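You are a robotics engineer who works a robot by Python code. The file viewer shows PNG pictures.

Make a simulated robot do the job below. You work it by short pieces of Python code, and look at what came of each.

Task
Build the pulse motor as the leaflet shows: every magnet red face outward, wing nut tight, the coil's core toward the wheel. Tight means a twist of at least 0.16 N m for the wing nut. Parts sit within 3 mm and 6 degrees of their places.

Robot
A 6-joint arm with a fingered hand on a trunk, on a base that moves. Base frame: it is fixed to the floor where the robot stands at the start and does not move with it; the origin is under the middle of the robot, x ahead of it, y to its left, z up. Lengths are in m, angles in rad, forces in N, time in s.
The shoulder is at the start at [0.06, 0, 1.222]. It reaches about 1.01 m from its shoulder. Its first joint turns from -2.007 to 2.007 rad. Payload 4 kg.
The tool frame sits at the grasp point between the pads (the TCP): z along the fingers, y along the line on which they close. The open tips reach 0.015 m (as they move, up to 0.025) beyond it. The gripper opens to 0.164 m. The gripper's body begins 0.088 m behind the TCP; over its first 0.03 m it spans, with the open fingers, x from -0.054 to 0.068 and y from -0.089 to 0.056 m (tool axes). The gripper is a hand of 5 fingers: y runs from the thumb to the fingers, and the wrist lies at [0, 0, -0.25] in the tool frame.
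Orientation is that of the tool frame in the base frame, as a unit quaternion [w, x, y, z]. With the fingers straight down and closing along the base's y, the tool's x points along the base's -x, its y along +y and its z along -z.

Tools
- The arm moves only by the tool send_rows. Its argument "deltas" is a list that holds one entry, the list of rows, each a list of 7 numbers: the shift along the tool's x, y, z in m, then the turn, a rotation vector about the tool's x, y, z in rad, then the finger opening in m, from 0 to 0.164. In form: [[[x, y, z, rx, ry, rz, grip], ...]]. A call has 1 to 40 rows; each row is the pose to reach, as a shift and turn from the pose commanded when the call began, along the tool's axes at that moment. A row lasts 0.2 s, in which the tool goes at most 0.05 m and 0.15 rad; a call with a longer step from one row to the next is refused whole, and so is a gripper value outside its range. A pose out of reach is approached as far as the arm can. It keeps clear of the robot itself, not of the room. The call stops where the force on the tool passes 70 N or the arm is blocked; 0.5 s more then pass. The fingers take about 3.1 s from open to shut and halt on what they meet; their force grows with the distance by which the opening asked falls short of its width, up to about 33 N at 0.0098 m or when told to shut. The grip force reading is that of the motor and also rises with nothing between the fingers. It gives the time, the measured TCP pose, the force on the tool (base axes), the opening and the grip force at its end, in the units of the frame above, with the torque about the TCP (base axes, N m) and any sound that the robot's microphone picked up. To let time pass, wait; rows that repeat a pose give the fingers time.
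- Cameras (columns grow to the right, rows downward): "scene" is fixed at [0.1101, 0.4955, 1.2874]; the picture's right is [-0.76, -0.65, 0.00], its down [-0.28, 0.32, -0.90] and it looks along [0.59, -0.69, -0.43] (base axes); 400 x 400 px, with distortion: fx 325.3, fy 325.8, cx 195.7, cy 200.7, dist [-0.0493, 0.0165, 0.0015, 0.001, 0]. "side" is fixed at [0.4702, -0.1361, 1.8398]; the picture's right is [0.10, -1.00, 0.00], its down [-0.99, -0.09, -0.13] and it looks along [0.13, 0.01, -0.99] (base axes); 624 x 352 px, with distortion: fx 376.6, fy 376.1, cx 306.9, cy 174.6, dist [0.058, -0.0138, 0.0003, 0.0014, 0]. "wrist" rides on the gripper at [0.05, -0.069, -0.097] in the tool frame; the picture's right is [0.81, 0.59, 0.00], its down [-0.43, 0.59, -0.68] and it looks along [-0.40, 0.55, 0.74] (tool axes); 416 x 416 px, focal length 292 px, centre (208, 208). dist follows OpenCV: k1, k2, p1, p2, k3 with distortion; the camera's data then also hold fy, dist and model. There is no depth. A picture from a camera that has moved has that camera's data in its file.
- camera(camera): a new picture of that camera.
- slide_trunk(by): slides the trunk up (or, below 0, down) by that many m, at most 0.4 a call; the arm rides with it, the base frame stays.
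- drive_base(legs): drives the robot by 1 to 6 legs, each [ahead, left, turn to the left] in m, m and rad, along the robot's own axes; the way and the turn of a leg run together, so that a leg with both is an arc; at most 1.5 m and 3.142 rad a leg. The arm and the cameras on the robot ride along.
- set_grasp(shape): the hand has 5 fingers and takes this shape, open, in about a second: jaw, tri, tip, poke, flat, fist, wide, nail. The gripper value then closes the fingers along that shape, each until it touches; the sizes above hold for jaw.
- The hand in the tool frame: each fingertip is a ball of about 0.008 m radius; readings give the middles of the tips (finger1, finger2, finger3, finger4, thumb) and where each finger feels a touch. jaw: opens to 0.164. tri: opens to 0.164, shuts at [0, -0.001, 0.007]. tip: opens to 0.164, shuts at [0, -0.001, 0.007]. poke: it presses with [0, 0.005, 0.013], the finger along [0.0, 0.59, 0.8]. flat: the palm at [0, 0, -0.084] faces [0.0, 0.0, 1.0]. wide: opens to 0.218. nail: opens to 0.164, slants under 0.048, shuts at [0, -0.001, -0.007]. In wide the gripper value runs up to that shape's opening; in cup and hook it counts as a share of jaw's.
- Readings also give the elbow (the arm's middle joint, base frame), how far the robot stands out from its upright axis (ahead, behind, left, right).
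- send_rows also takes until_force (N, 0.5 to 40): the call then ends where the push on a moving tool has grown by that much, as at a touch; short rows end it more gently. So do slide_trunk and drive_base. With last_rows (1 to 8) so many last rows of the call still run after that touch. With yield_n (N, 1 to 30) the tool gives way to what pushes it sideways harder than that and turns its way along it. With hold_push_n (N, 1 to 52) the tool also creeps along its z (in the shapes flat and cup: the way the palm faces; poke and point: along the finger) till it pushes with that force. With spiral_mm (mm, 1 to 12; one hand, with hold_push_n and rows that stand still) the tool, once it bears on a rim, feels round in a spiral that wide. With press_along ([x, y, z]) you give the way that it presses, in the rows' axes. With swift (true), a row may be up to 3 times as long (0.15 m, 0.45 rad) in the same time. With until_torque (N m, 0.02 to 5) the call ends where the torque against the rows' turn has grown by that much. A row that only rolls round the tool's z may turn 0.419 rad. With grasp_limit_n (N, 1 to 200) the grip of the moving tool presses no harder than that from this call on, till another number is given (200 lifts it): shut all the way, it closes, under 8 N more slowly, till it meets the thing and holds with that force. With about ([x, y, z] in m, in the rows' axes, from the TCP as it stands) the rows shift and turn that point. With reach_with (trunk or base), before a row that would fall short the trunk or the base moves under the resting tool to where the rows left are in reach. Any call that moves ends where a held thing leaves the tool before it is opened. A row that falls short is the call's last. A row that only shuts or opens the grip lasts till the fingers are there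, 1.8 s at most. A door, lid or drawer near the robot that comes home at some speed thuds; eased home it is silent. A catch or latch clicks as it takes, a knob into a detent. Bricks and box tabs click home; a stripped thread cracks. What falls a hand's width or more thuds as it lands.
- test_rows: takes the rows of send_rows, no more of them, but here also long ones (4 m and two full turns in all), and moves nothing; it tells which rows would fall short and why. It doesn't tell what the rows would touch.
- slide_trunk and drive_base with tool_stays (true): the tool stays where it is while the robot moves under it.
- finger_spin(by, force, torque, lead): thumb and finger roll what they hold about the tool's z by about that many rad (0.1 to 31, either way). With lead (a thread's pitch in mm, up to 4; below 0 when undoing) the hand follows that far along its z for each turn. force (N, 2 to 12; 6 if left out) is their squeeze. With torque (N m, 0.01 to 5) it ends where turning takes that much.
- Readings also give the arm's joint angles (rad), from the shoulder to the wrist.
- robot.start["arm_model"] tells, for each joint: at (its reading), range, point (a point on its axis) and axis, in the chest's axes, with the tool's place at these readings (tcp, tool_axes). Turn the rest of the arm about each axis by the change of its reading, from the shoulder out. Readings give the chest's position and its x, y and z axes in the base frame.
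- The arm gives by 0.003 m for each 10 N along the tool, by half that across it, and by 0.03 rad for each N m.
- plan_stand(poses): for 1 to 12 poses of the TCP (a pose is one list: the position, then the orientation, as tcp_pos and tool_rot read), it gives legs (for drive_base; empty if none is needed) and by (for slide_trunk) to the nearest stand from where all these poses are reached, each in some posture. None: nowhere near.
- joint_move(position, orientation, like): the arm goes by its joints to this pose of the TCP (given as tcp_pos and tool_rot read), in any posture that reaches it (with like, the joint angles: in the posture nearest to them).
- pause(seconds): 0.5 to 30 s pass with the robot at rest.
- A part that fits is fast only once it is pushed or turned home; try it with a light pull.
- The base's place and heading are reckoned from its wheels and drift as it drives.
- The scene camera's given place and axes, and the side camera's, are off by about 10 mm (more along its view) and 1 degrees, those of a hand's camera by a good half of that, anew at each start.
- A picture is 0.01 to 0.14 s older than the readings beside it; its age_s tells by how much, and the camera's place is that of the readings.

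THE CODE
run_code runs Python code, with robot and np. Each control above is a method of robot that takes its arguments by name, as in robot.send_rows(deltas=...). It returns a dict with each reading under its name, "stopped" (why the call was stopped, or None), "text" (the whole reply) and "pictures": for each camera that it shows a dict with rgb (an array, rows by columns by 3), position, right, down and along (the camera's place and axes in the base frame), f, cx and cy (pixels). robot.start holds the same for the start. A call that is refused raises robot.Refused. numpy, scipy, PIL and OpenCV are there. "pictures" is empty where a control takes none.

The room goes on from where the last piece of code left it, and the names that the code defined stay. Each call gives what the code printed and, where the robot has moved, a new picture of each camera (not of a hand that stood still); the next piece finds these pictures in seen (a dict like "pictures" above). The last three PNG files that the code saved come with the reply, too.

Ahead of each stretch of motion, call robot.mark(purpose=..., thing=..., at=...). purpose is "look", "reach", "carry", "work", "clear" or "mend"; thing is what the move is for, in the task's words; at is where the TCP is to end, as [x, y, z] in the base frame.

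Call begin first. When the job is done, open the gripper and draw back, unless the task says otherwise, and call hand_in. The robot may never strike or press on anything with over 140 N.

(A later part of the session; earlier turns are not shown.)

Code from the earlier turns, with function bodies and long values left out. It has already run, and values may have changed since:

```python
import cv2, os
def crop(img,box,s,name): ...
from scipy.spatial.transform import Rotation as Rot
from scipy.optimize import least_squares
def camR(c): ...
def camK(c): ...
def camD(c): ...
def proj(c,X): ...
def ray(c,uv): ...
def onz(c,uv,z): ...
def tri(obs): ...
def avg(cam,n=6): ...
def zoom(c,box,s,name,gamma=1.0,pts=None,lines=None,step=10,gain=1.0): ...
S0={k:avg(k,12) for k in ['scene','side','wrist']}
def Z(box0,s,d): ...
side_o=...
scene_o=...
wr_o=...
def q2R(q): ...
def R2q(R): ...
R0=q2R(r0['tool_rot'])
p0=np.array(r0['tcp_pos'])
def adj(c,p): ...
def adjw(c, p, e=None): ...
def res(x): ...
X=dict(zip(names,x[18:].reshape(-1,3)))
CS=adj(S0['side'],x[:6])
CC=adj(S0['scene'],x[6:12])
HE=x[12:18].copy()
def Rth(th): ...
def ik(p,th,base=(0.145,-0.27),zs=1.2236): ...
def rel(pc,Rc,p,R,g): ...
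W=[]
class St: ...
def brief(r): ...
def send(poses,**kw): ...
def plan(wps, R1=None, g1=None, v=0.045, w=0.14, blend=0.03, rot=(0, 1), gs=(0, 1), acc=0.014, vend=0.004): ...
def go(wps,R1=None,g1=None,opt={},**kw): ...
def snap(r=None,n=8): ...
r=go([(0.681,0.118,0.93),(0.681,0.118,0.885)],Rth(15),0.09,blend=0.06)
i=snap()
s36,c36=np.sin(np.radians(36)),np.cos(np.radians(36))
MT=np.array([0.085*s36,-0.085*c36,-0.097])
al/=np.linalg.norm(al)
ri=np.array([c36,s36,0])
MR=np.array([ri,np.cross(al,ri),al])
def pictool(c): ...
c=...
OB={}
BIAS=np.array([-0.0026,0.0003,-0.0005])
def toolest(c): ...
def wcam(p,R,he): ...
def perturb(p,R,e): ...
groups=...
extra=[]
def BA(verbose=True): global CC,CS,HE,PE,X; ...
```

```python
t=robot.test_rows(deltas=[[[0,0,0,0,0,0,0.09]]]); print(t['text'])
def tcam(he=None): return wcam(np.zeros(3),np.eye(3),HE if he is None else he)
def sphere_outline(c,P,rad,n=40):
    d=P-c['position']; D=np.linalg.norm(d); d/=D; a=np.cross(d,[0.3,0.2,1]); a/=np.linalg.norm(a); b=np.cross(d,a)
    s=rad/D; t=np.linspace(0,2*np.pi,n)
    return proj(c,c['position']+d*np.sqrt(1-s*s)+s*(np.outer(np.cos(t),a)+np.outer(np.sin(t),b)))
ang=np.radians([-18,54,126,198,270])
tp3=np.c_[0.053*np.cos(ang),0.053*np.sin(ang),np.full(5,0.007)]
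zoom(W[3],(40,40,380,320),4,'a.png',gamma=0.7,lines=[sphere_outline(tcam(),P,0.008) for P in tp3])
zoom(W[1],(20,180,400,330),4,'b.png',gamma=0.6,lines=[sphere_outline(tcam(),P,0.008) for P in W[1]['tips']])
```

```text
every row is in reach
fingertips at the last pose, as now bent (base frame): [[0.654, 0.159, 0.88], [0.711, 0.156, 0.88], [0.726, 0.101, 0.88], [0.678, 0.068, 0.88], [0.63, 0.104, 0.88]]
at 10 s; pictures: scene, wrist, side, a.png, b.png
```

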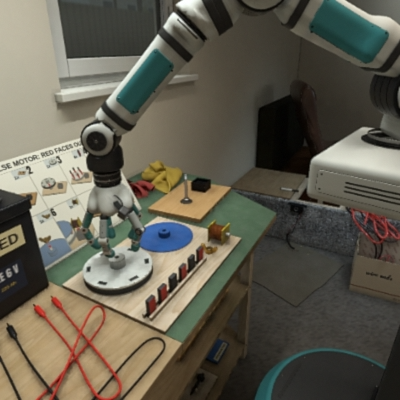

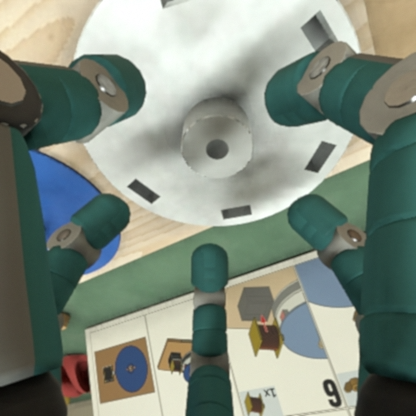

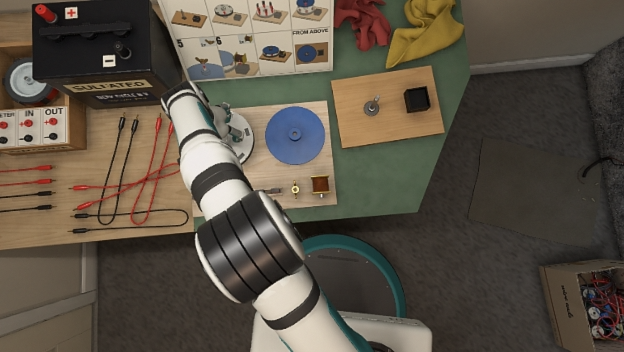

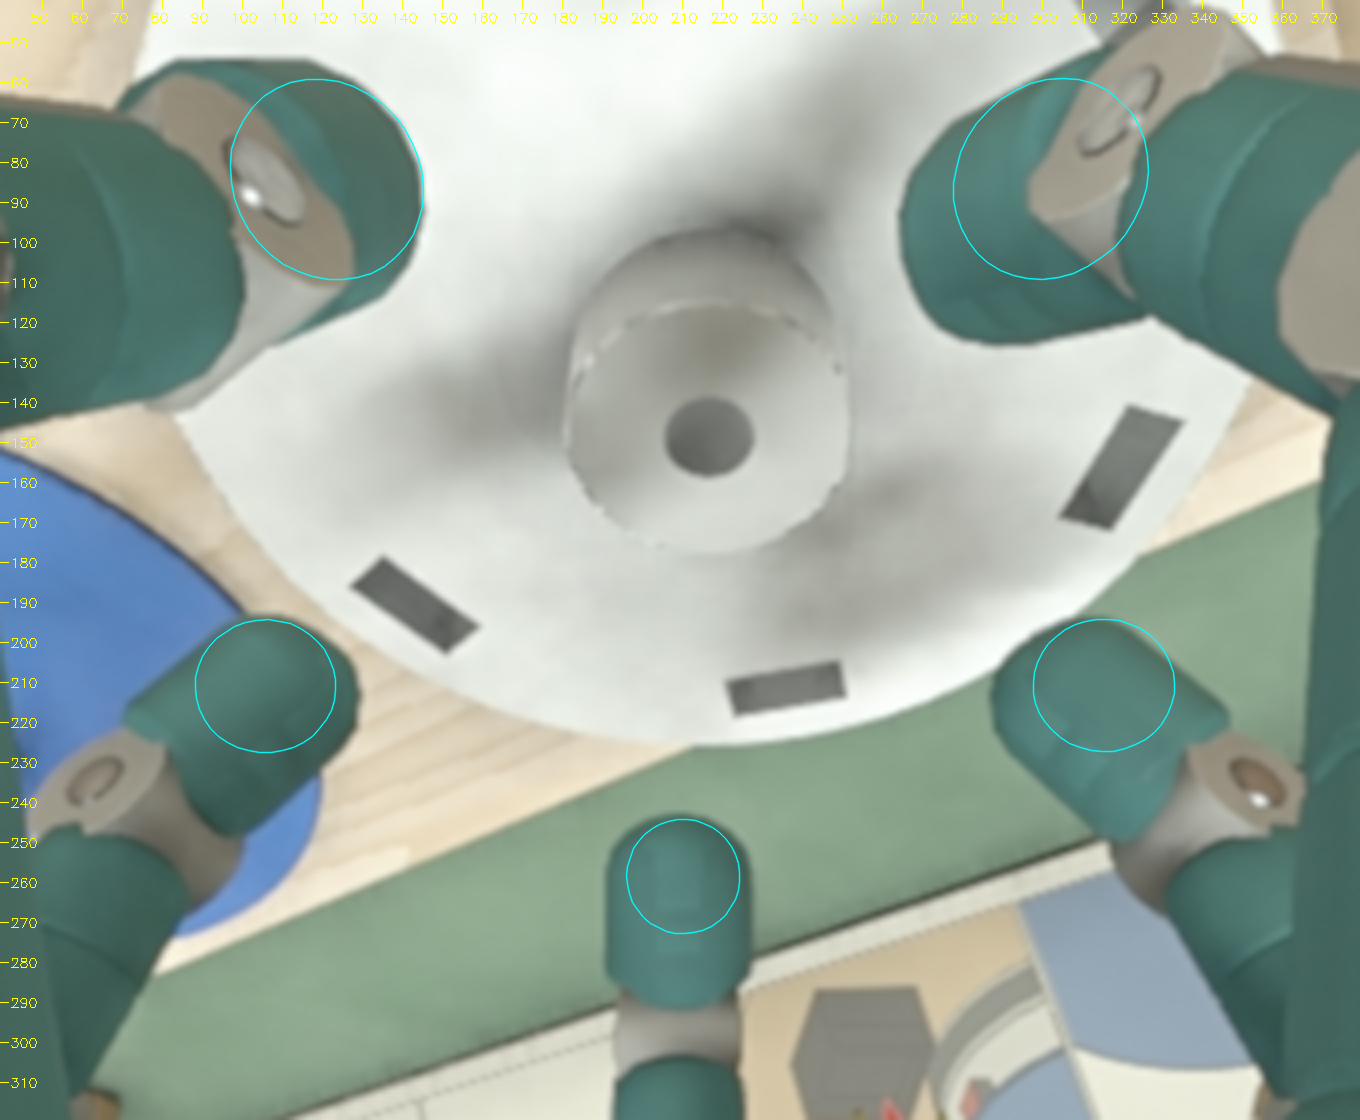

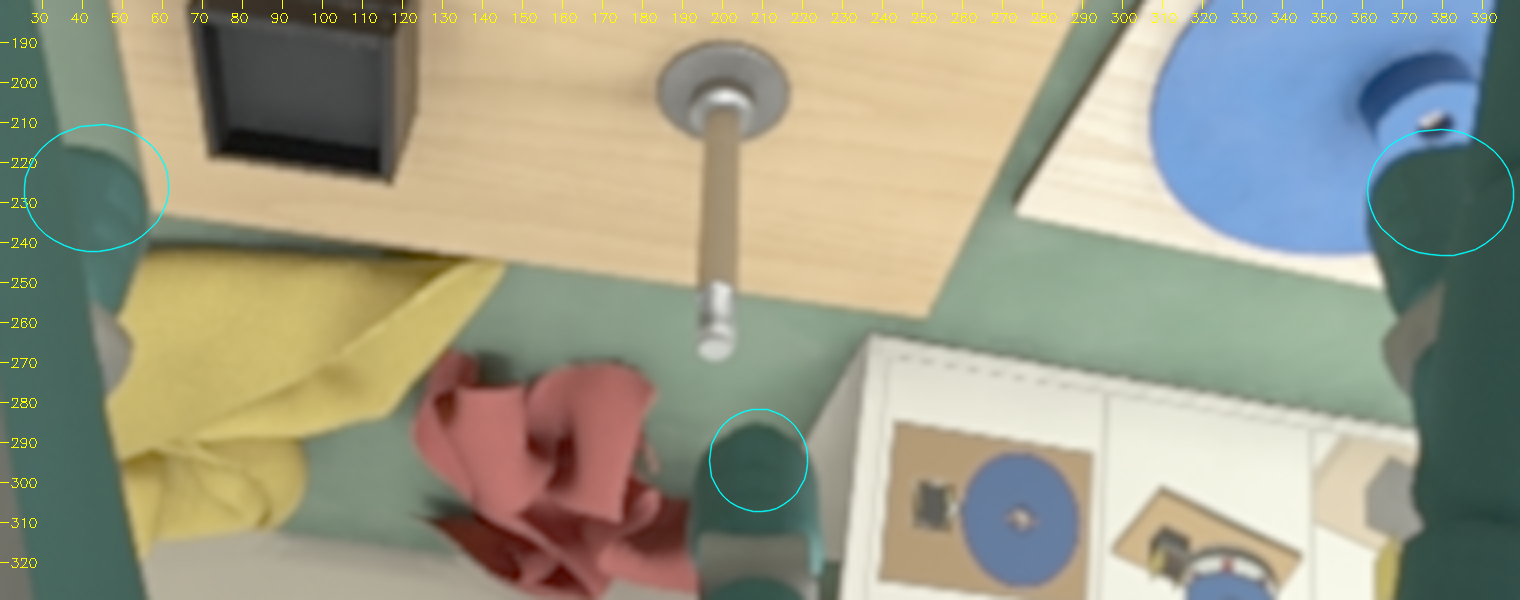

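```python
robot.mark(purpose="reach",thing="wheel",at=[0.685,0.119,0.835])
ps=plan([(0.685,0.119,0.835)],None,0.066,v=0.015)
ps+=[(ps[-1][0],ps[-1][1],0.02)]
r=send(ps); print(r['fingertips'])
i=snap(); zoom(W[i],(0,0,416,416),3,'a.png',gamma=1.0,step=20)
```

```text
t 13.2 p [0.6839, 0.1177, 0.835] th 15.0 zax [-0.004  0.001 -1.   ] F [-0.6, 0.3, 0.0] T [0.08, 0.03, 0.02] w 0.0311 ff 23.1 | stopped: None
    touch: [[0.0193, -0.005, 0.0072], [0.0133, 0.0174, 0.0068], [-0.0109, 0.017, 0.0069], [-0.0167, -0.0058, 0.0065], [-0.0007, -0.0193, 0.007]]
    joints allow a turn about the tool's z of: [2.443, -3.316]
[[0.024, -0.008, 0.0065], [0.0145, 0.0216, 0.0072], [-0.0138, 0.0189, 0.0071], [-0.0227, -0.0061, 0.0055], [-0.0006, -0.0234, 0.0065]]
W 4 cam in cmd [ 0.0492 -0.0704 -0.0974] cam in read [ 0.0503 -0.0694 -0.097 ] read-cmd [-0.0011 -0.0013  0.    ]
at 13 s; pictures: scene, wrist, side, a.png
```

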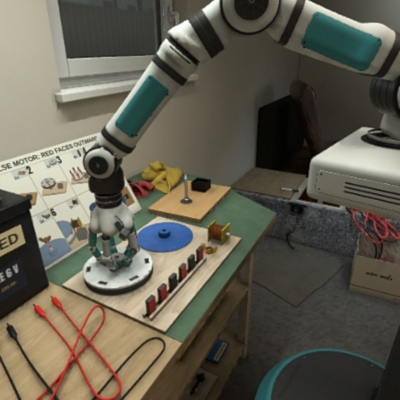

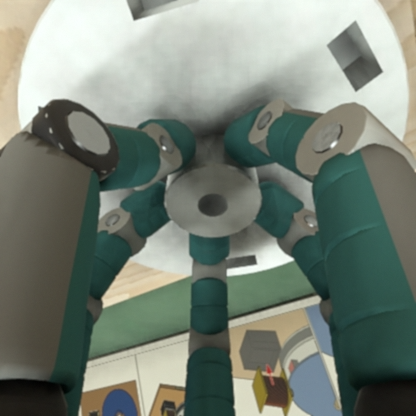

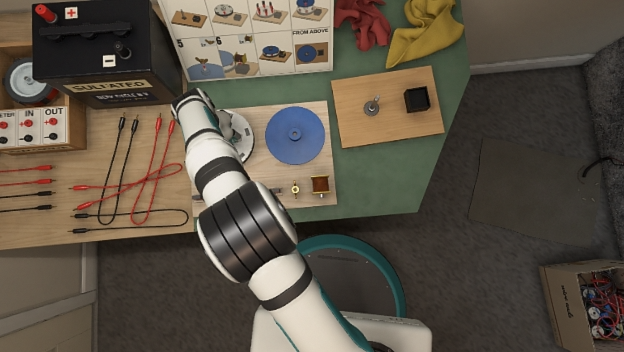

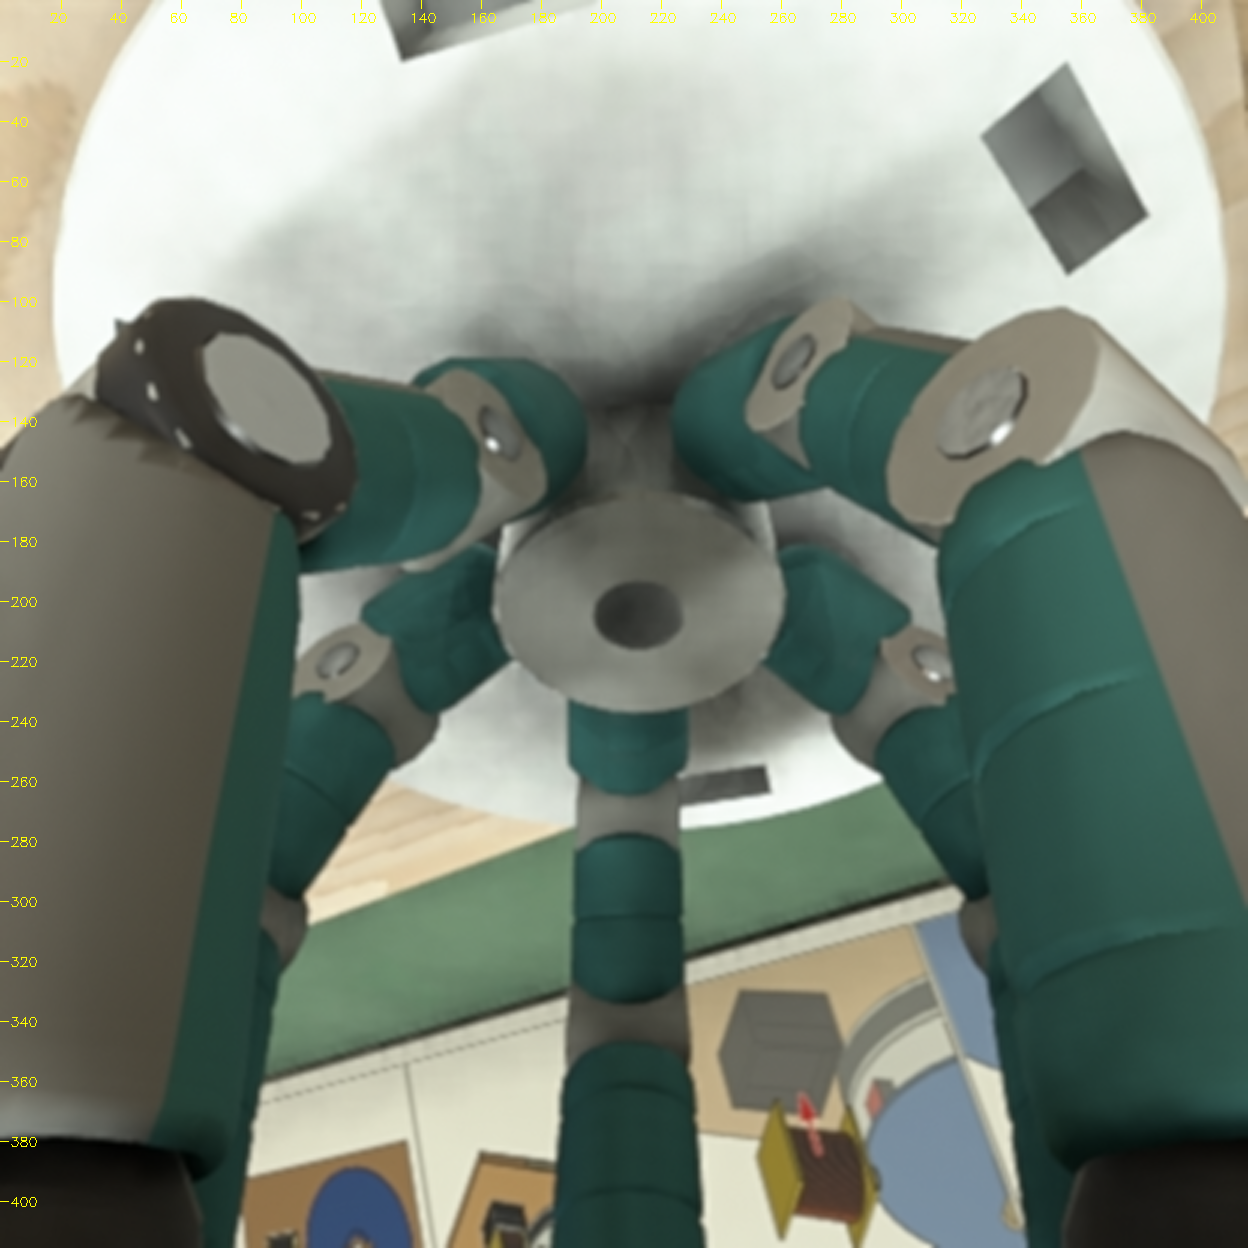

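```python
def circfit(P,r0=None):
    P=np.array(P)[:,:2]
    s=least_squares(lambda x:np.linalg.norm(P-x[:2],axis=1)-x[2],np.r_[P.mean(0),0.02]); return s.x
print(circfit(r['touch']),circfit(r['fingertips']))
hubT=0.5*(circfit(r['touch'])[:2]+circfit(r['fingertips'])[:2])
zoom(W[4],(150,120,290,280),9,'a.png')
zoom(W[4],(310,10,400,100),12,'b.png')
```

```text
[0.0012 0.0012 0.0198] [0.0013 0.0006 0.0244]
at 13 s; pictures: a.png, b.png
```

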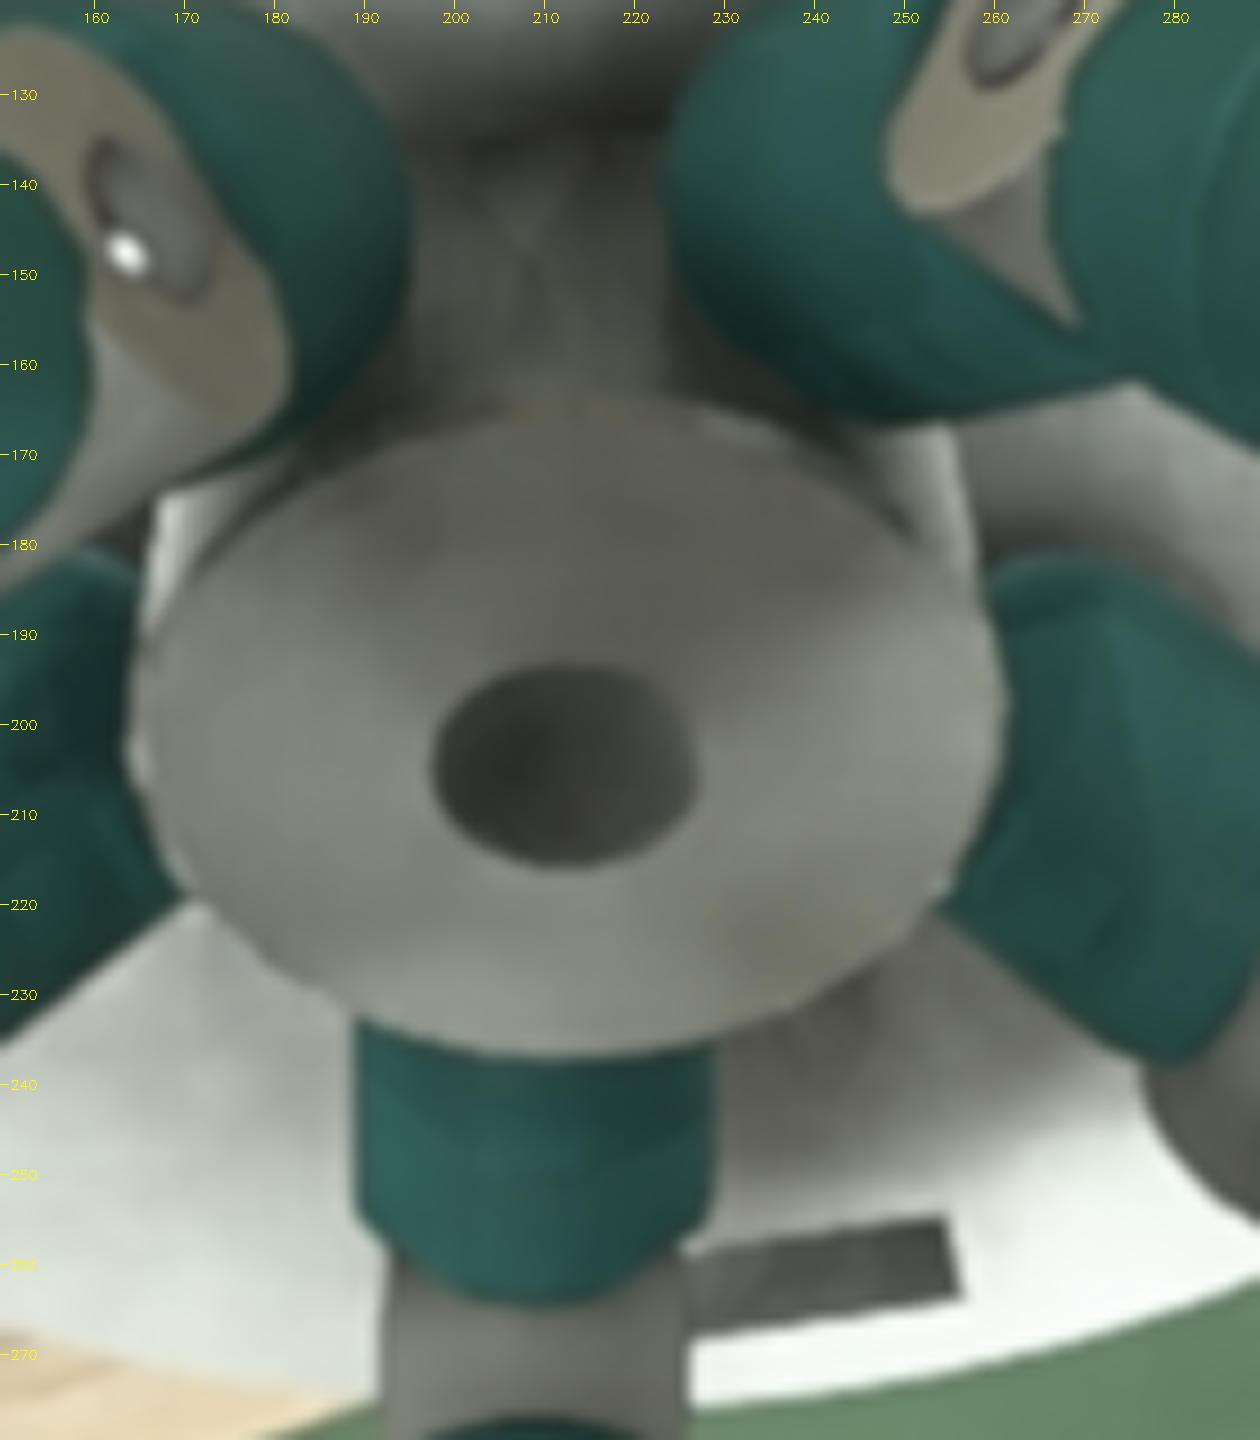

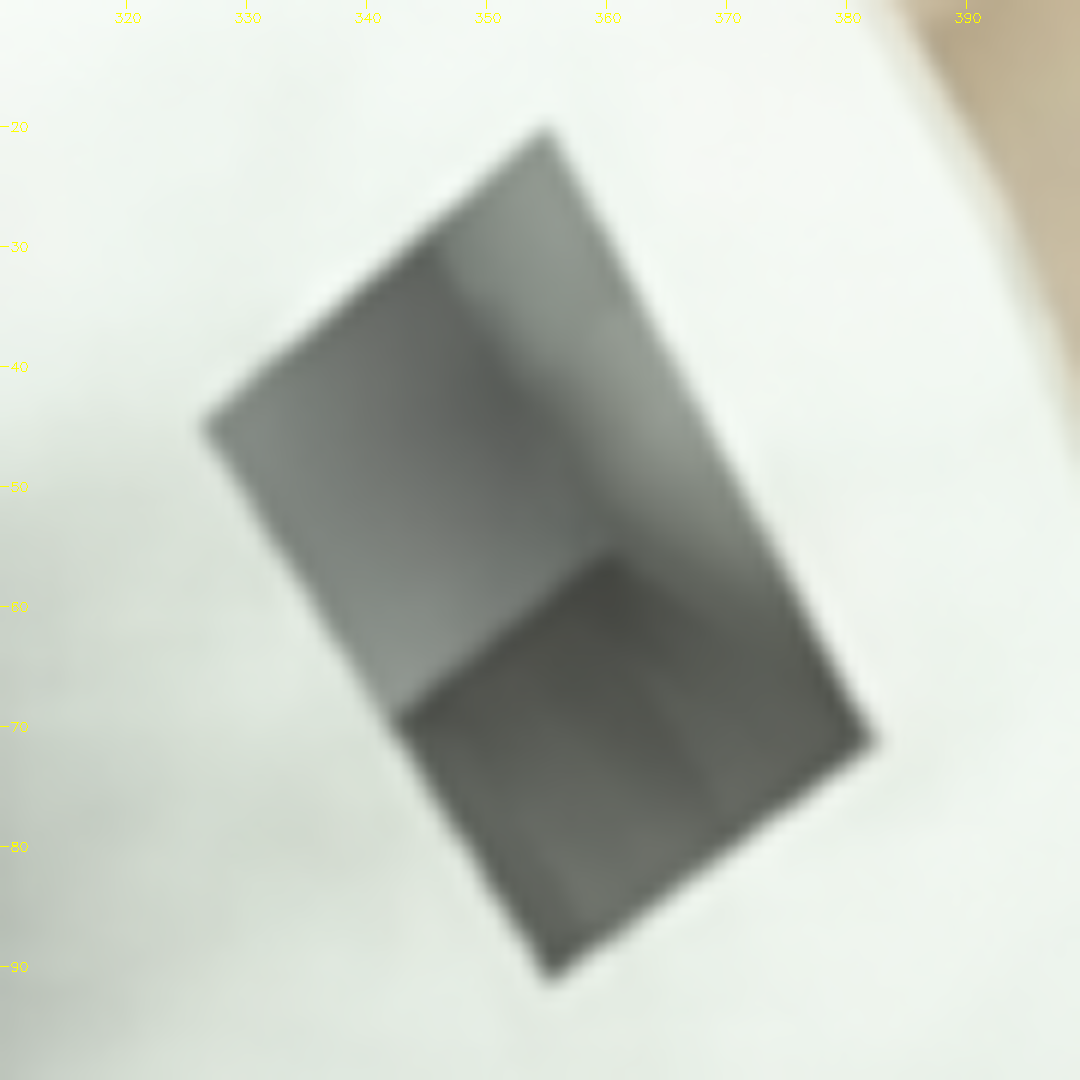

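```python
def BA(verbose=True,show=None):
    global X,CS,CC,HE,PE,TP
    names=sorted(set(side_o)|set(scene_o)|set(k for o in OB.values() for k in o)); ids=sorted(OB)
    T={i:toolest(W[i]) for i in ids}; n0=18+6+6*len(ids)
    def parts(x):
        cams={'side':(adj(S0['side'],x[:6]),side_o,0.3),'scene':(adj(S0['scene'],x[6:12]),scene_o,0.3),
              'w0':(wcam(*perturb(p0,R0,x[18:24]),x[12:18]),wr_o,0.35)}
        tp={i:perturb(*T[i],x[24+6*j:30+6*j]) for j,i in enumerate(ids)}
        for i in ids: cams[i]=(wcam(*tp[i],x[12:18]),OB[i],0.3)
        return cams,dict(zip(names,x[n0:].reshape(-1,3))),tp
    def res(x):
        cams,Y,tp=parts(x); r=[]
        for c,o,sg in cams.values(): r.append(((proj(c,[Y[k] for k in o])-np.array(list(o.values())))/sg).ravel())
        for g in groups:
            z=np.array([Y[k][2] for k in g]); r.append((z-z.mean())/0.0002)
        r.append((Y['sht']-Y['shb'])[:2]/0.0003)
        r.append((np.mean([Y['s'+k] for k in 'ABCDEF'],0)-Y['whub'])[:2]/0.0002)
        for f in extra: r.append(np.atleast_1d(f(Y,tp)))
        r+= [x[:3]/0.012,x[3:6]/0.015,x[6:9]/0.012,x[9:12]/0.015,x[12:15]/np.array([.004,.004,.002])-np.array([0,0,1.0]),x[15:18]/0.007,x[18:24]/np.array([.005,.005,.001,.001,.001,.006])]
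        r.append((x[24:n0].reshape(-1,6)/np.array([.0006,.0006,.0006,.0007,.0007,.0007])).ravel())
        return np.concatenate(r)
    x0=np.r_[np.zeros(n0),np.array([X[k] for k in names]).ravel()]
    s=least_squares(res,x0,loss='soft_l1',f_scale=2.0,x_scale='jac'); x=s.x
    cams,Y,TP=parts(x); X.update(Y); CS=cams['side'][0]; CC=cams['scene'][0]; HE=x[12:18].copy(); PE={i:x[24+6*j:30+6*j] for j,i in enumerate(ids)}
    cov=np.linalg.inv(s.jac.T@s.jac); sd=np.sqrt(np.diag(cov))
    print('cost',s.cost,'HE',HE,'sd',sd[12:18])
    if verbose:
        print(x[18:n0].reshape(-1,6))
        for k,(c,o,sg) in cams.items():
            e=proj(c,[Y[n] for n in o])-np.array(list(o.values()))
            print(k,'rms %.2f'%np.sqrt((e**2).mean()),{n:ee.round(1).tolist() for n,ee in zip(o,e) if np.abs(ee).max()>0.7})
    for j,k in enumerate(names):
        if show is None or k in show: print(k,Y[k],sd[n0+3*j:n0+3*j+3])
    return cams
def diagx(q):
    q=np.c_[np.array(q,float),np.ones(4)]; p=np.cross(np.cross(q[0],q[2]),np.cross(q[1],q[3])); return tuple(p[:2]/p[2])
slotE=list(Z((310,10),12,dict(enumerate([(549,122),(882,743),(552,987),(198,428)]))).values())
OB[4]=Z((150,120),9,dict(whub4=(566,766))); OB[4]['sE4']=diagx(slotE)
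X['whub4']=X['whub'].copy(); X['sE4']=X['sE'].copy()
extra=[lambda Y,tp:(Y['whub4']-Y['whub'])/np.array([.0005,.0005,.0002]),
       lambda Y,tp:(Y['sE4']-Y['sE']-Y['whub4']+Y['whub'])/np.array([.0004,.0004,.0002]),
       lambda Y,tp:((tp[4][1].T@(Y['whub4']-tp[4][0]))[:2]-hubT)/0.0004]
cams=BA(show=['whub','whub4','sE','sE4','sht','shb','bFL','tFR','m1','m6','lhub','nut'])
c=cams[4][0]; q=onz(c,slotE,X['sE4'][2]); print('slot sides',np.linalg.norm(q-np.roll(q,1,0),axis=1))
b=Z((310,10),12,{0:(612,550)})[0]
for d in [0.016,0.018,0.02,0.022,0.024]: print(d,proj(c,q[1]-[0,0,d]),b)
print('hub in tool',TP[4][1].T@(X['whub4']-TP[4][0]))
h=onz(c,list(Z((150,120),9,{0:(431,768),1:(700,768)}).values()),X['whub4'][2]); print('hole',np.linalg.norm(h[0]-h[1]))
c=cams[1][0]; print('shaft dia', (275-197)/8/291.5*np.linalg.norm(X['sht']-[0,0,0.025]-c['position']), (267-196)/8/291.5*np.linalg.norm(X['sht']-c['position']))
print('slot r',[np.linalg.norm((X['s'+k]-X['whub'])[:2]).round(4) for k in 'ABCDEF'],[np.degrees(np.arctan2(*(X['s'+k]-X['whub'])[1::-1])).round(1) for k in 'ABCDEF'])
```

```text
cost 48.80597843655687 HE [-0.0038  0.0046  0.0021 -0.0106  0.0003 -0.002 ] sd [0.0006 0.0007 0.002  0.0012 0.0012 0.0016]
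[[-0.0006 -0.0033  0.0005  0.0004  0.0001 -0.0022]
 [-0.0001  0.0001  0.0004 -0.0001  0.     -0.    ]
 [ 0.0004  0.0002 -0.0006  0.0002 -0.     -0.0002]
 [-0.0004 -0.0002  0.0003 -0.0003  0.0003  0.0004]
 [ 0.0004 -0.0003  0.      0.0001  0.0001 -0.0002]
 [-0.0003  0.0003 -0.0003 -0.      0.      0.    ]]
side rms 0.16 {}
scene rms 0.19 {}
w0 rms 0.23 {'tNL': [0.0, 0.7]}
0 rms 0.22 {}
1 rms 0.20 {}
2 rms 0.19 {}
3 rms 0.07 {}
4 rms 0.03 {}
bFL [ 0.8881 -0.164   0.7994] [0.0007 0.0006 0.0021]
lhub [ 0.721  -0.0776  0.8102] [0.0007 0.0006 0.0021]
m1 [0.5194 0.1629 0.8341] [0.001  0.001  0.0021]
m6 [ 0.5564 -0.0426  0.8341] [0.0009 0.0008 0.0021]
nut [ 0.5664 -0.0943  0.8009] [0.0011 0.001  0.0024]
sE [0.6582 0.1851 0.8155] [0.0009 0.0009 0.0021]
sE4 [0.6585 0.1849 0.8156] [0.0008 0.0009 0.0021]
shb [ 0.8162 -0.2857  0.801 ] [0.0006 0.0006 0.0021]
sht [ 0.8163 -0.2857  0.902 ] [0.0006 0.0006 0.0021]
tFR [ 0.8331 -0.1585  0.7882] [0.0007 0.0006 0.0021]
whub [0.685  0.1194 0.8402] [0.0007 0.0006 0.0021]
whub4 [0.6852 0.1192 0.8403] [0.0006 0.0006 0.0021]
slot sides [0.0109 0.0228 0.0107 0.0227]
0.016 [[365.702   59.1278]] (360.5416666666667, 55.375)
0.018 [[363.7729  57.756 ]] (360.5416666666667, 55.375)
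0.02 [[361.8905  56.4174]] (360.5416666666667, 55.375)
0.022 [[360.053   55.1107]] (360.5416666666667, 55.375)
0.024 [[358.2588  53.8348]] (360.5416666666667, 55.375)
hub in tool [ 0.0012  0.0009 -0.0052]
hole 0.012272588428398406
shaft dia 0.010844028791655093 0.009397872336257938
slot r [np.float64(0.071), np.float64(0.0708), np.float64(0.0707), np.float64(0.0712), np.float64(0.0709), np.float64(0.0711)] [np.float64(-7.6), np.float64(-67.6), np.float64(-127.6), np.float64(172.7), np.float64(112.2), np.float64(52.4)]
at 13 s; pictures: none, as the robot has not moved
```

```python
robot.mark(purpose="carry",thing="wheel",at=[0.816,-0.286,0.96])
r=go([(0.685,0.119,0.975),(0.8160,-0.2862,0.975),(0.8160,-0.2862,0.958)],Rth(0),blend=[0.07,0.012],rot=(0.15,0.9),v=0.04,acc=0.01)
i=snap(); print(toolest(W[i])); print(circfit(r['touch']),circfit(r['fingertips']))
zoom(W[i],(0,0,416,416),3,'a.png',gamma=1.0,step=20)
sc=avg('scene'); zoom(sc,(140,120,240,215),12,'b.png',gamma=0.7)
```

```text
t 17.0 p [0.8144, -0.2876, 0.9596] th 0.2 zax [-0.001 -0.001 -1.   ] F [-0.3, 0.8, -5.1] T [0.0, 0.03, -0.02] w 0.0315 ff 32.8 | stopped: None
    touch: [[0.0198, -0.0055, 0.0072], [0.0133, 0.0172, 0.0069], [-0.0112, 0.0148, 0.0065], [-0.0173, -0.0057, 0.0066], [-0.0008, -0.0192, 0.0059]]
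    joints allow a turn about the tool's z of: [2.967, -2.967]
W 5 cam in cmd [ 0.05   -0.0723 -0.0986] cam in read [ 0.0515 -0.0707 -0.097 ] read-cmd [-0.0016 -0.0014  0.0016]
(array([ 0.8146, -0.287 ,  0.9597]), array([[-0.0013,  1.    , -0.0027],
       [ 1.    ,  0.0013, -0.0002],
       [-0.0002, -0.0027, -1.    ]]))
[0.0016 0.0006 0.0197] [0.0014 0.0008 0.0241]
at 17 s; pictures: scene, wrist, side, a.png, b.png
```

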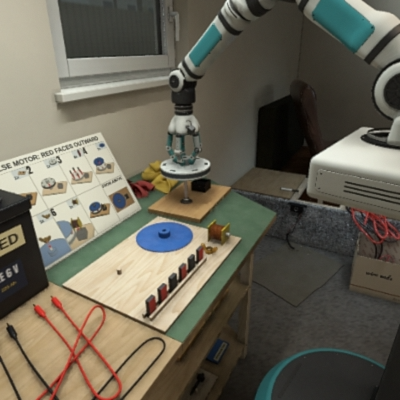

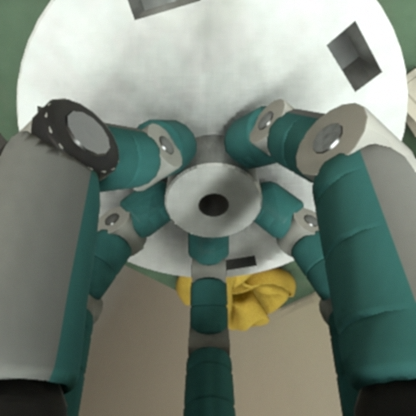

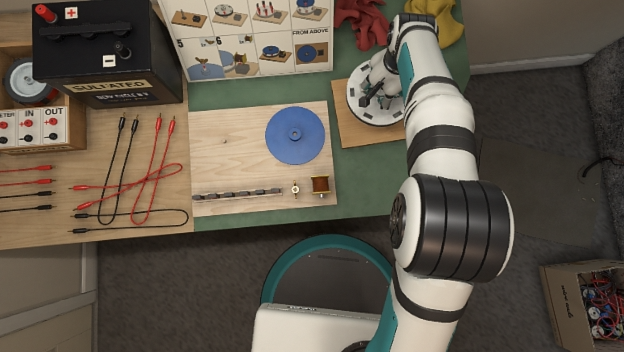

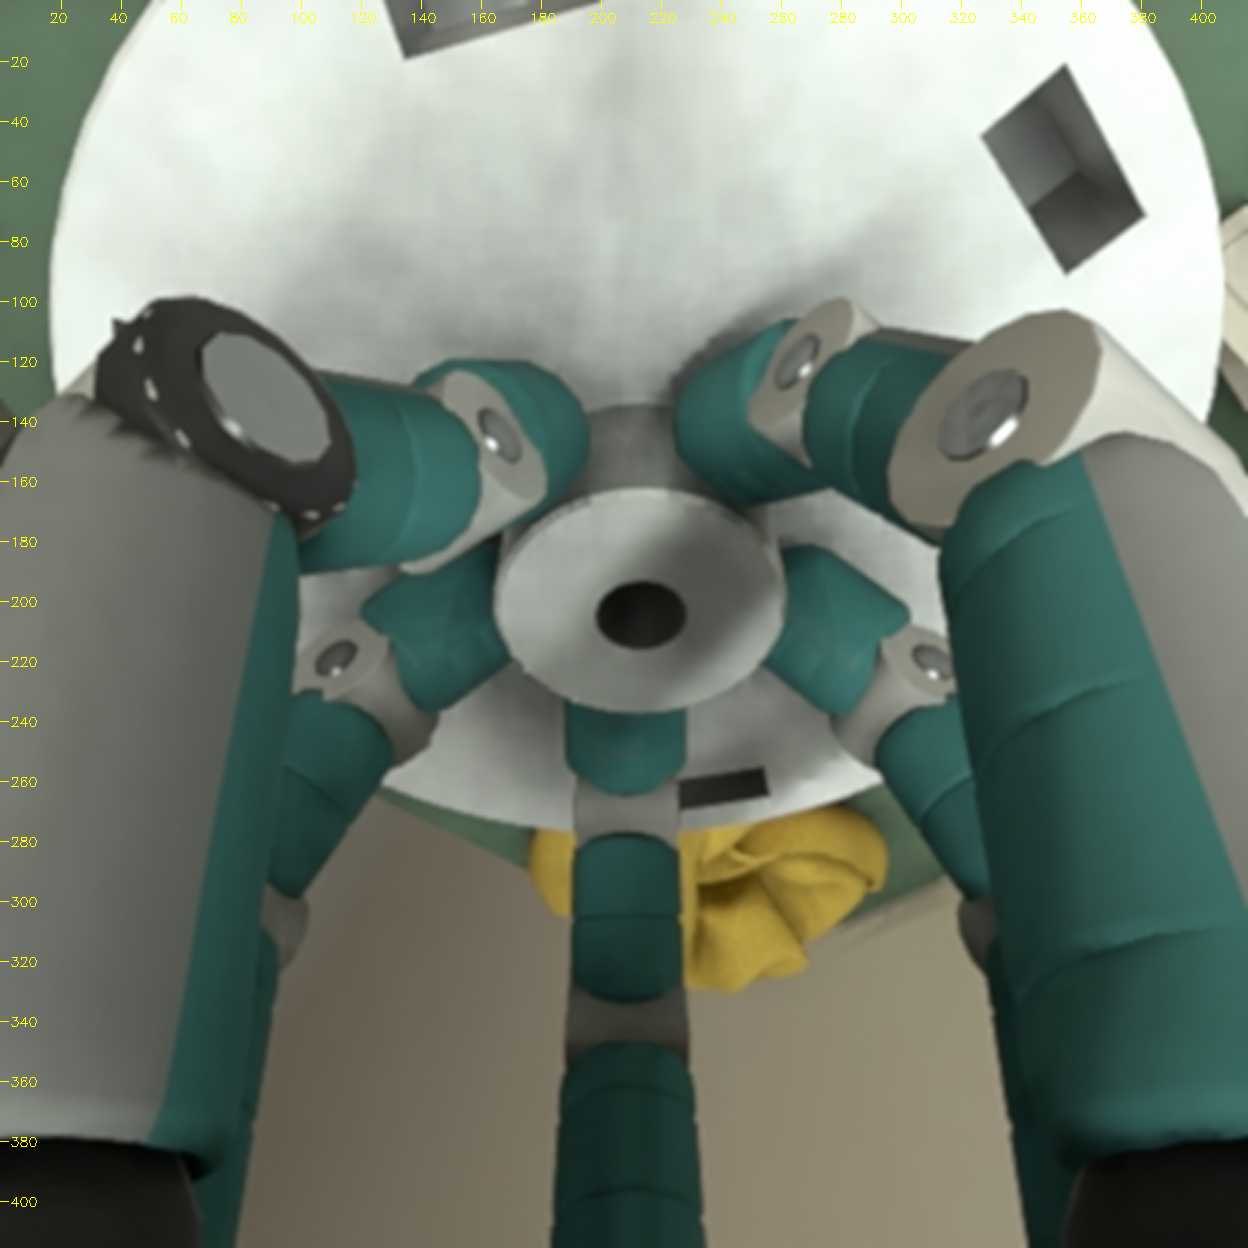

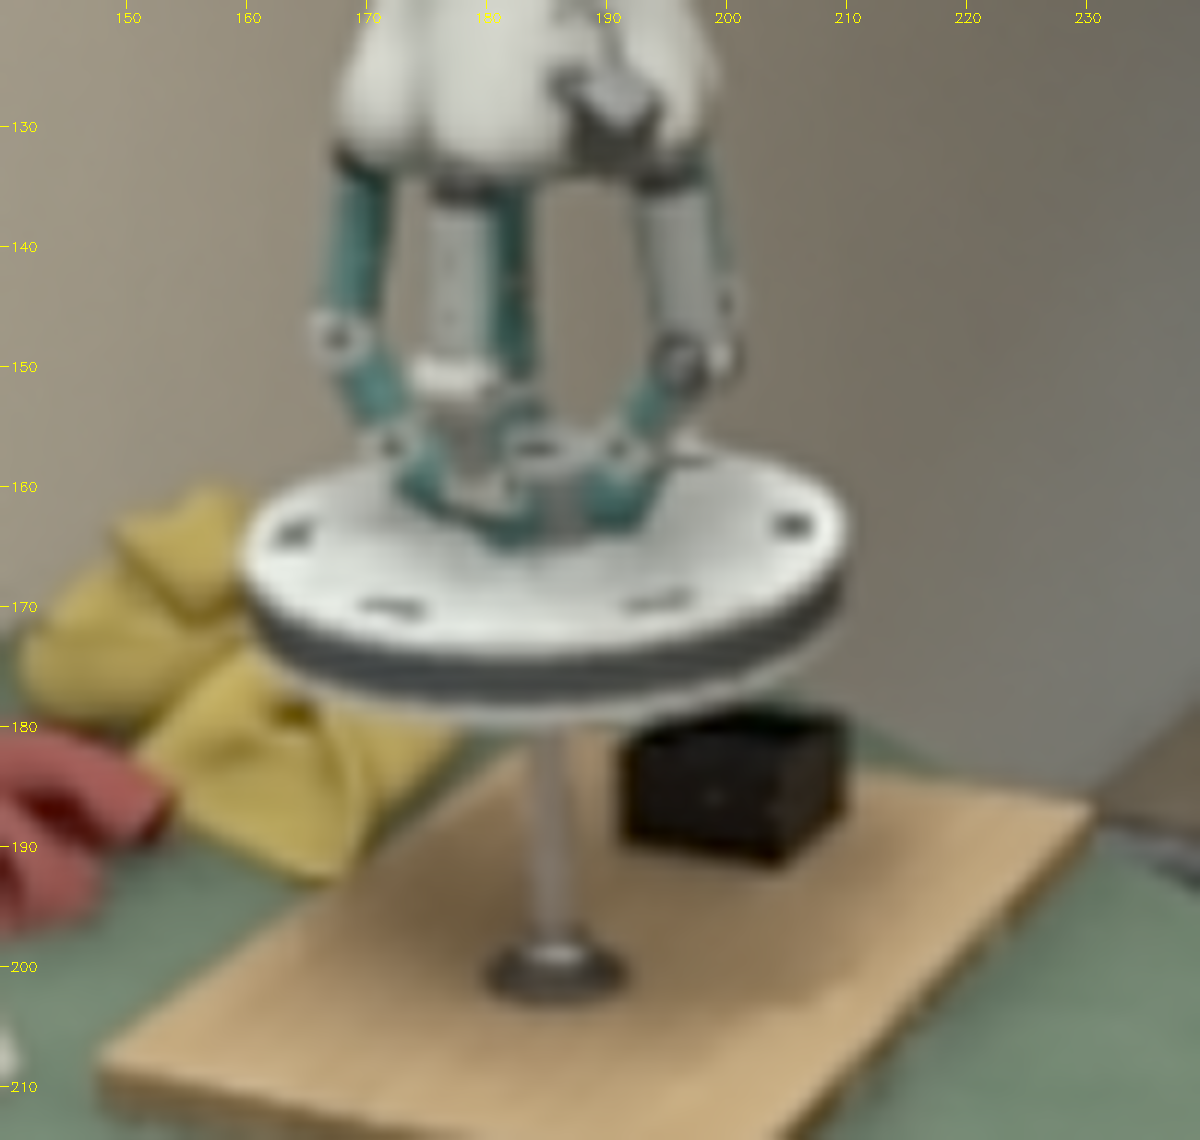

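```python
from scipy.ndimage import map_coordinates, gaussian_filter
def edgefit(model,x0,views,prior=None,its=(4,2.5,1.5,1.5),minc=8,fs=0.35):
    # model(x,k) -> list of (N x 3 polyline samples, sign) for view k; sign +1: brighter to the left-normal, -1 darker, 0 any
    x=np.array(x0,float); G=[gaussian_filter(c['rgb'].astype(float),(0.6,0.6,0)) for c in views]
    for rng in its:
        data=[]
        for k,c in enumerate(views):
            for j,(P,sg) in enumerate(model(x,k)):
                uv=proj(c,P); t=np.gradient(uv,axis=0); t/=np.linalg.norm(t,axis=1,keepdims=True)+1e-12; n=np.c_[-t[:,1],t[:,0]]
                ss=np.arange(-rng-0.5,rng+0.51,0.1); Q=uv[:,None]+n[:,None]*ss[None,:,None]
                V=np.stack([map_coordinates(G[k][...,ch],[Q[...,1],Q[...,0]],order=3 if rng<2 else 1,mode='nearest') for ch in range(3)],-1)
                D=V[:,10:]-V[:,:-10]; sm=ss[5:-5]
                g=np.linalg.norm(D,axis=2)/np.sqrt(3) if sg==0 else sg*D.mean(2)
                b=g.argmax(1); h,w=G[k].shape[:2]
                ok=(g.max(1)>minc)&(b>0)&(b<len(sm)-1)&(uv[:,0]>2)&(uv[:,0]<w-3)&(uv[:,1]>2)&(uv[:,1]<h-3)
                if 'mask' in c: ok&=c['mask'][np.clip(uv[:,1].round().astype(int),0,h-1),np.clip(uv[:,0].round().astype(int),0,w-1)]
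                data.append((k,j,ok,n,uv+n*sm[b][:,None]))
        def res(x):
            M=[model(x,k) for k in range(len(views))]
            r=[((proj(views[k],M[k][j][0])-e)*n).sum(1)[ok] for k,j,ok,n,e in data]
            if prior is not None: r.append(0.3*np.atleast_1d(prior(x)))
            return np.concatenate(r)
        s=least_squares(res,x,loss='cauchy',f_scale=fs if rng<2 else 1.0,x_scale='jac'); x=s.x
    rr=res(x); print('  edges',sum(d[2].sum() for d in data),'of',sum(len(d[2]) for d in data),'med|r| %.2f'%np.median(np.abs(rr)))
    return x
def circ(c,r,z=0,n=60,a0=0,a1=2*np.pi):
    t=np.linspace(a0,a1,n,endpoint=False); return np.c_[c[0]+r*np.cos(t),c[1]+r*np.sin(t),np.full(n,z)]
def seg(a,b,n=8,m=0.15): t=np.linspace(m,1-m,n)[:,None]; return np.array(a)*(1-t)+np.array(b)*t
SR,SL,SW,HUBH,WR=0.071,0.0228,0.0108,0.0247,0.0835
def slotc(a,sr=None,sl=None,sw=None):
    sr=sr or SR; sl=sl or SL; sw=sw or SW
    e=np.array([np.cos(a),np.sin(a),0]); t=np.array([-np.sin(a),np.cos(a),0])
    return [e*(sr+i*sw/2)+t*j*sl/2 for i,j in((1,-1),(1,1),(-1,1),(-1,-1))]
def wheel_edges(x,slots=range(6),hub=True,rim=True,geo=None):
    # x: centre of the top face (3), tilt (2), yaw; in base frame
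    R=Rot.from_rotvec([x[3],x[4],0]).as_matrix(); E=[]
    sr,sl,sw,wr,hh=geo if geo is not None else (SR,SL,SW,WR,HUBH)
    for k in slots:
        q=slotc(x[5]+k*np.pi/3,sr,sl,sw); E+=[(seg(q[i],q[(i+1)%4],10 if i%2==0 else 5,0.12 if i%2==0 else 0.25),0) for i in range(4)]
    if hub: E.append((circ((0,0),0.0061,hh,30),0))
    if rim: E.append((circ((0,0),wr,0,150),0))
    return [(P@R.T+x[:3],s) for P,s in E]
def cam_of(i,tp=None):
    c=wcam(*(toolest(W[i]) if tp is None else tp),HE); c['rgb']=W[i]['rgb']; return c
def fingermask(rgb,d=3):
    a=rgb.astype(float); m=(a[...,1]>1.3*a[...,0]+3)&(a[...,2]>1.2*a[...,0])&(a[...,1]>0.9*a[...,2])
    return ~cv2.dilate(m.astype(np.uint8),np.ones((2*d+1,2*d+1),np.uint8)).astype(bool)
c3=cam_of(3,TP[3]); c3['mask']=fingermask(c3['rgb'])
x3=edgefit(lambda x,k:wheel_edges(np.r_[x[:3],0,0,x[3]],slots=[0,1,2,5],geo=(0.071,*x[4:8])),np.r_[X['whub']-[0,0,HUBH],np.radians(-7.6),SL,SW,WR,HUBH],[c3])
print(x3,np.degrees(x3[3])); SL,SW,WR,HUBH=x3[4:8]
for i,x0 in ((4,np.r_[x3[:3],0,0,x3[3]]),(5,np.r_[0.8155,-0.2857,0.940,0,0,np.radians(-22.6)])):
    c=cam_of(i,TP.get(i)); c['mask']=fingermask(c['rgb'])
    xw=edgefit(lambda x,k:wheel_edges(x,slots=[0,2,3]),x0,[c]); R=Rot.from_rotvec([xw[3],xw[4],0]).as_matrix()
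    print(i,xw,np.degrees(xw[5]),'bottom centre',xw[:3]+R@[0,0,-0.027])
zoom(c,(0,0,416,300),3,'a.png',lines=[proj(c,P) for P,s in wheel_edges(xw)])
sd=avg('side'); cs=dict(CS,rgb=sd['rgb']); cc=dict(CC,rgb=sc['rgb'])
zoom(cs,(335,55,425,135),12,'b.png',lines=[proj(cs,P) for P,s in wheel_edges(xw)])
zoom(cc,(150,145,220,190),16,'c.png',lines=[proj(cc,P) for P,s in wheel_edges(xw)])
```

```text
edges 215 of 300 med|r| 0.11
[ 0.6855  0.1193  0.8152 -0.1328  0.0221  0.0102  0.0843  0.0243] -7.609885719825356
  edges 131 of 270 med|r| 0.19
4 [ 0.6852  0.1192  0.8162  0.0028 -0.0007 -0.1268] -7.267392071810214 bottom centre [0.6853 0.1193 0.7892]
  edges 132 of 270 med|r| 0.12
5 [ 0.8155 -0.2858  0.9412 -0.0152 -0.0025 -0.3922] -22.47348516336797 bottom centre [ 0.8155 -0.2862  0.9142]
at 17 s; pictures: a.png, b.png, c.png
```

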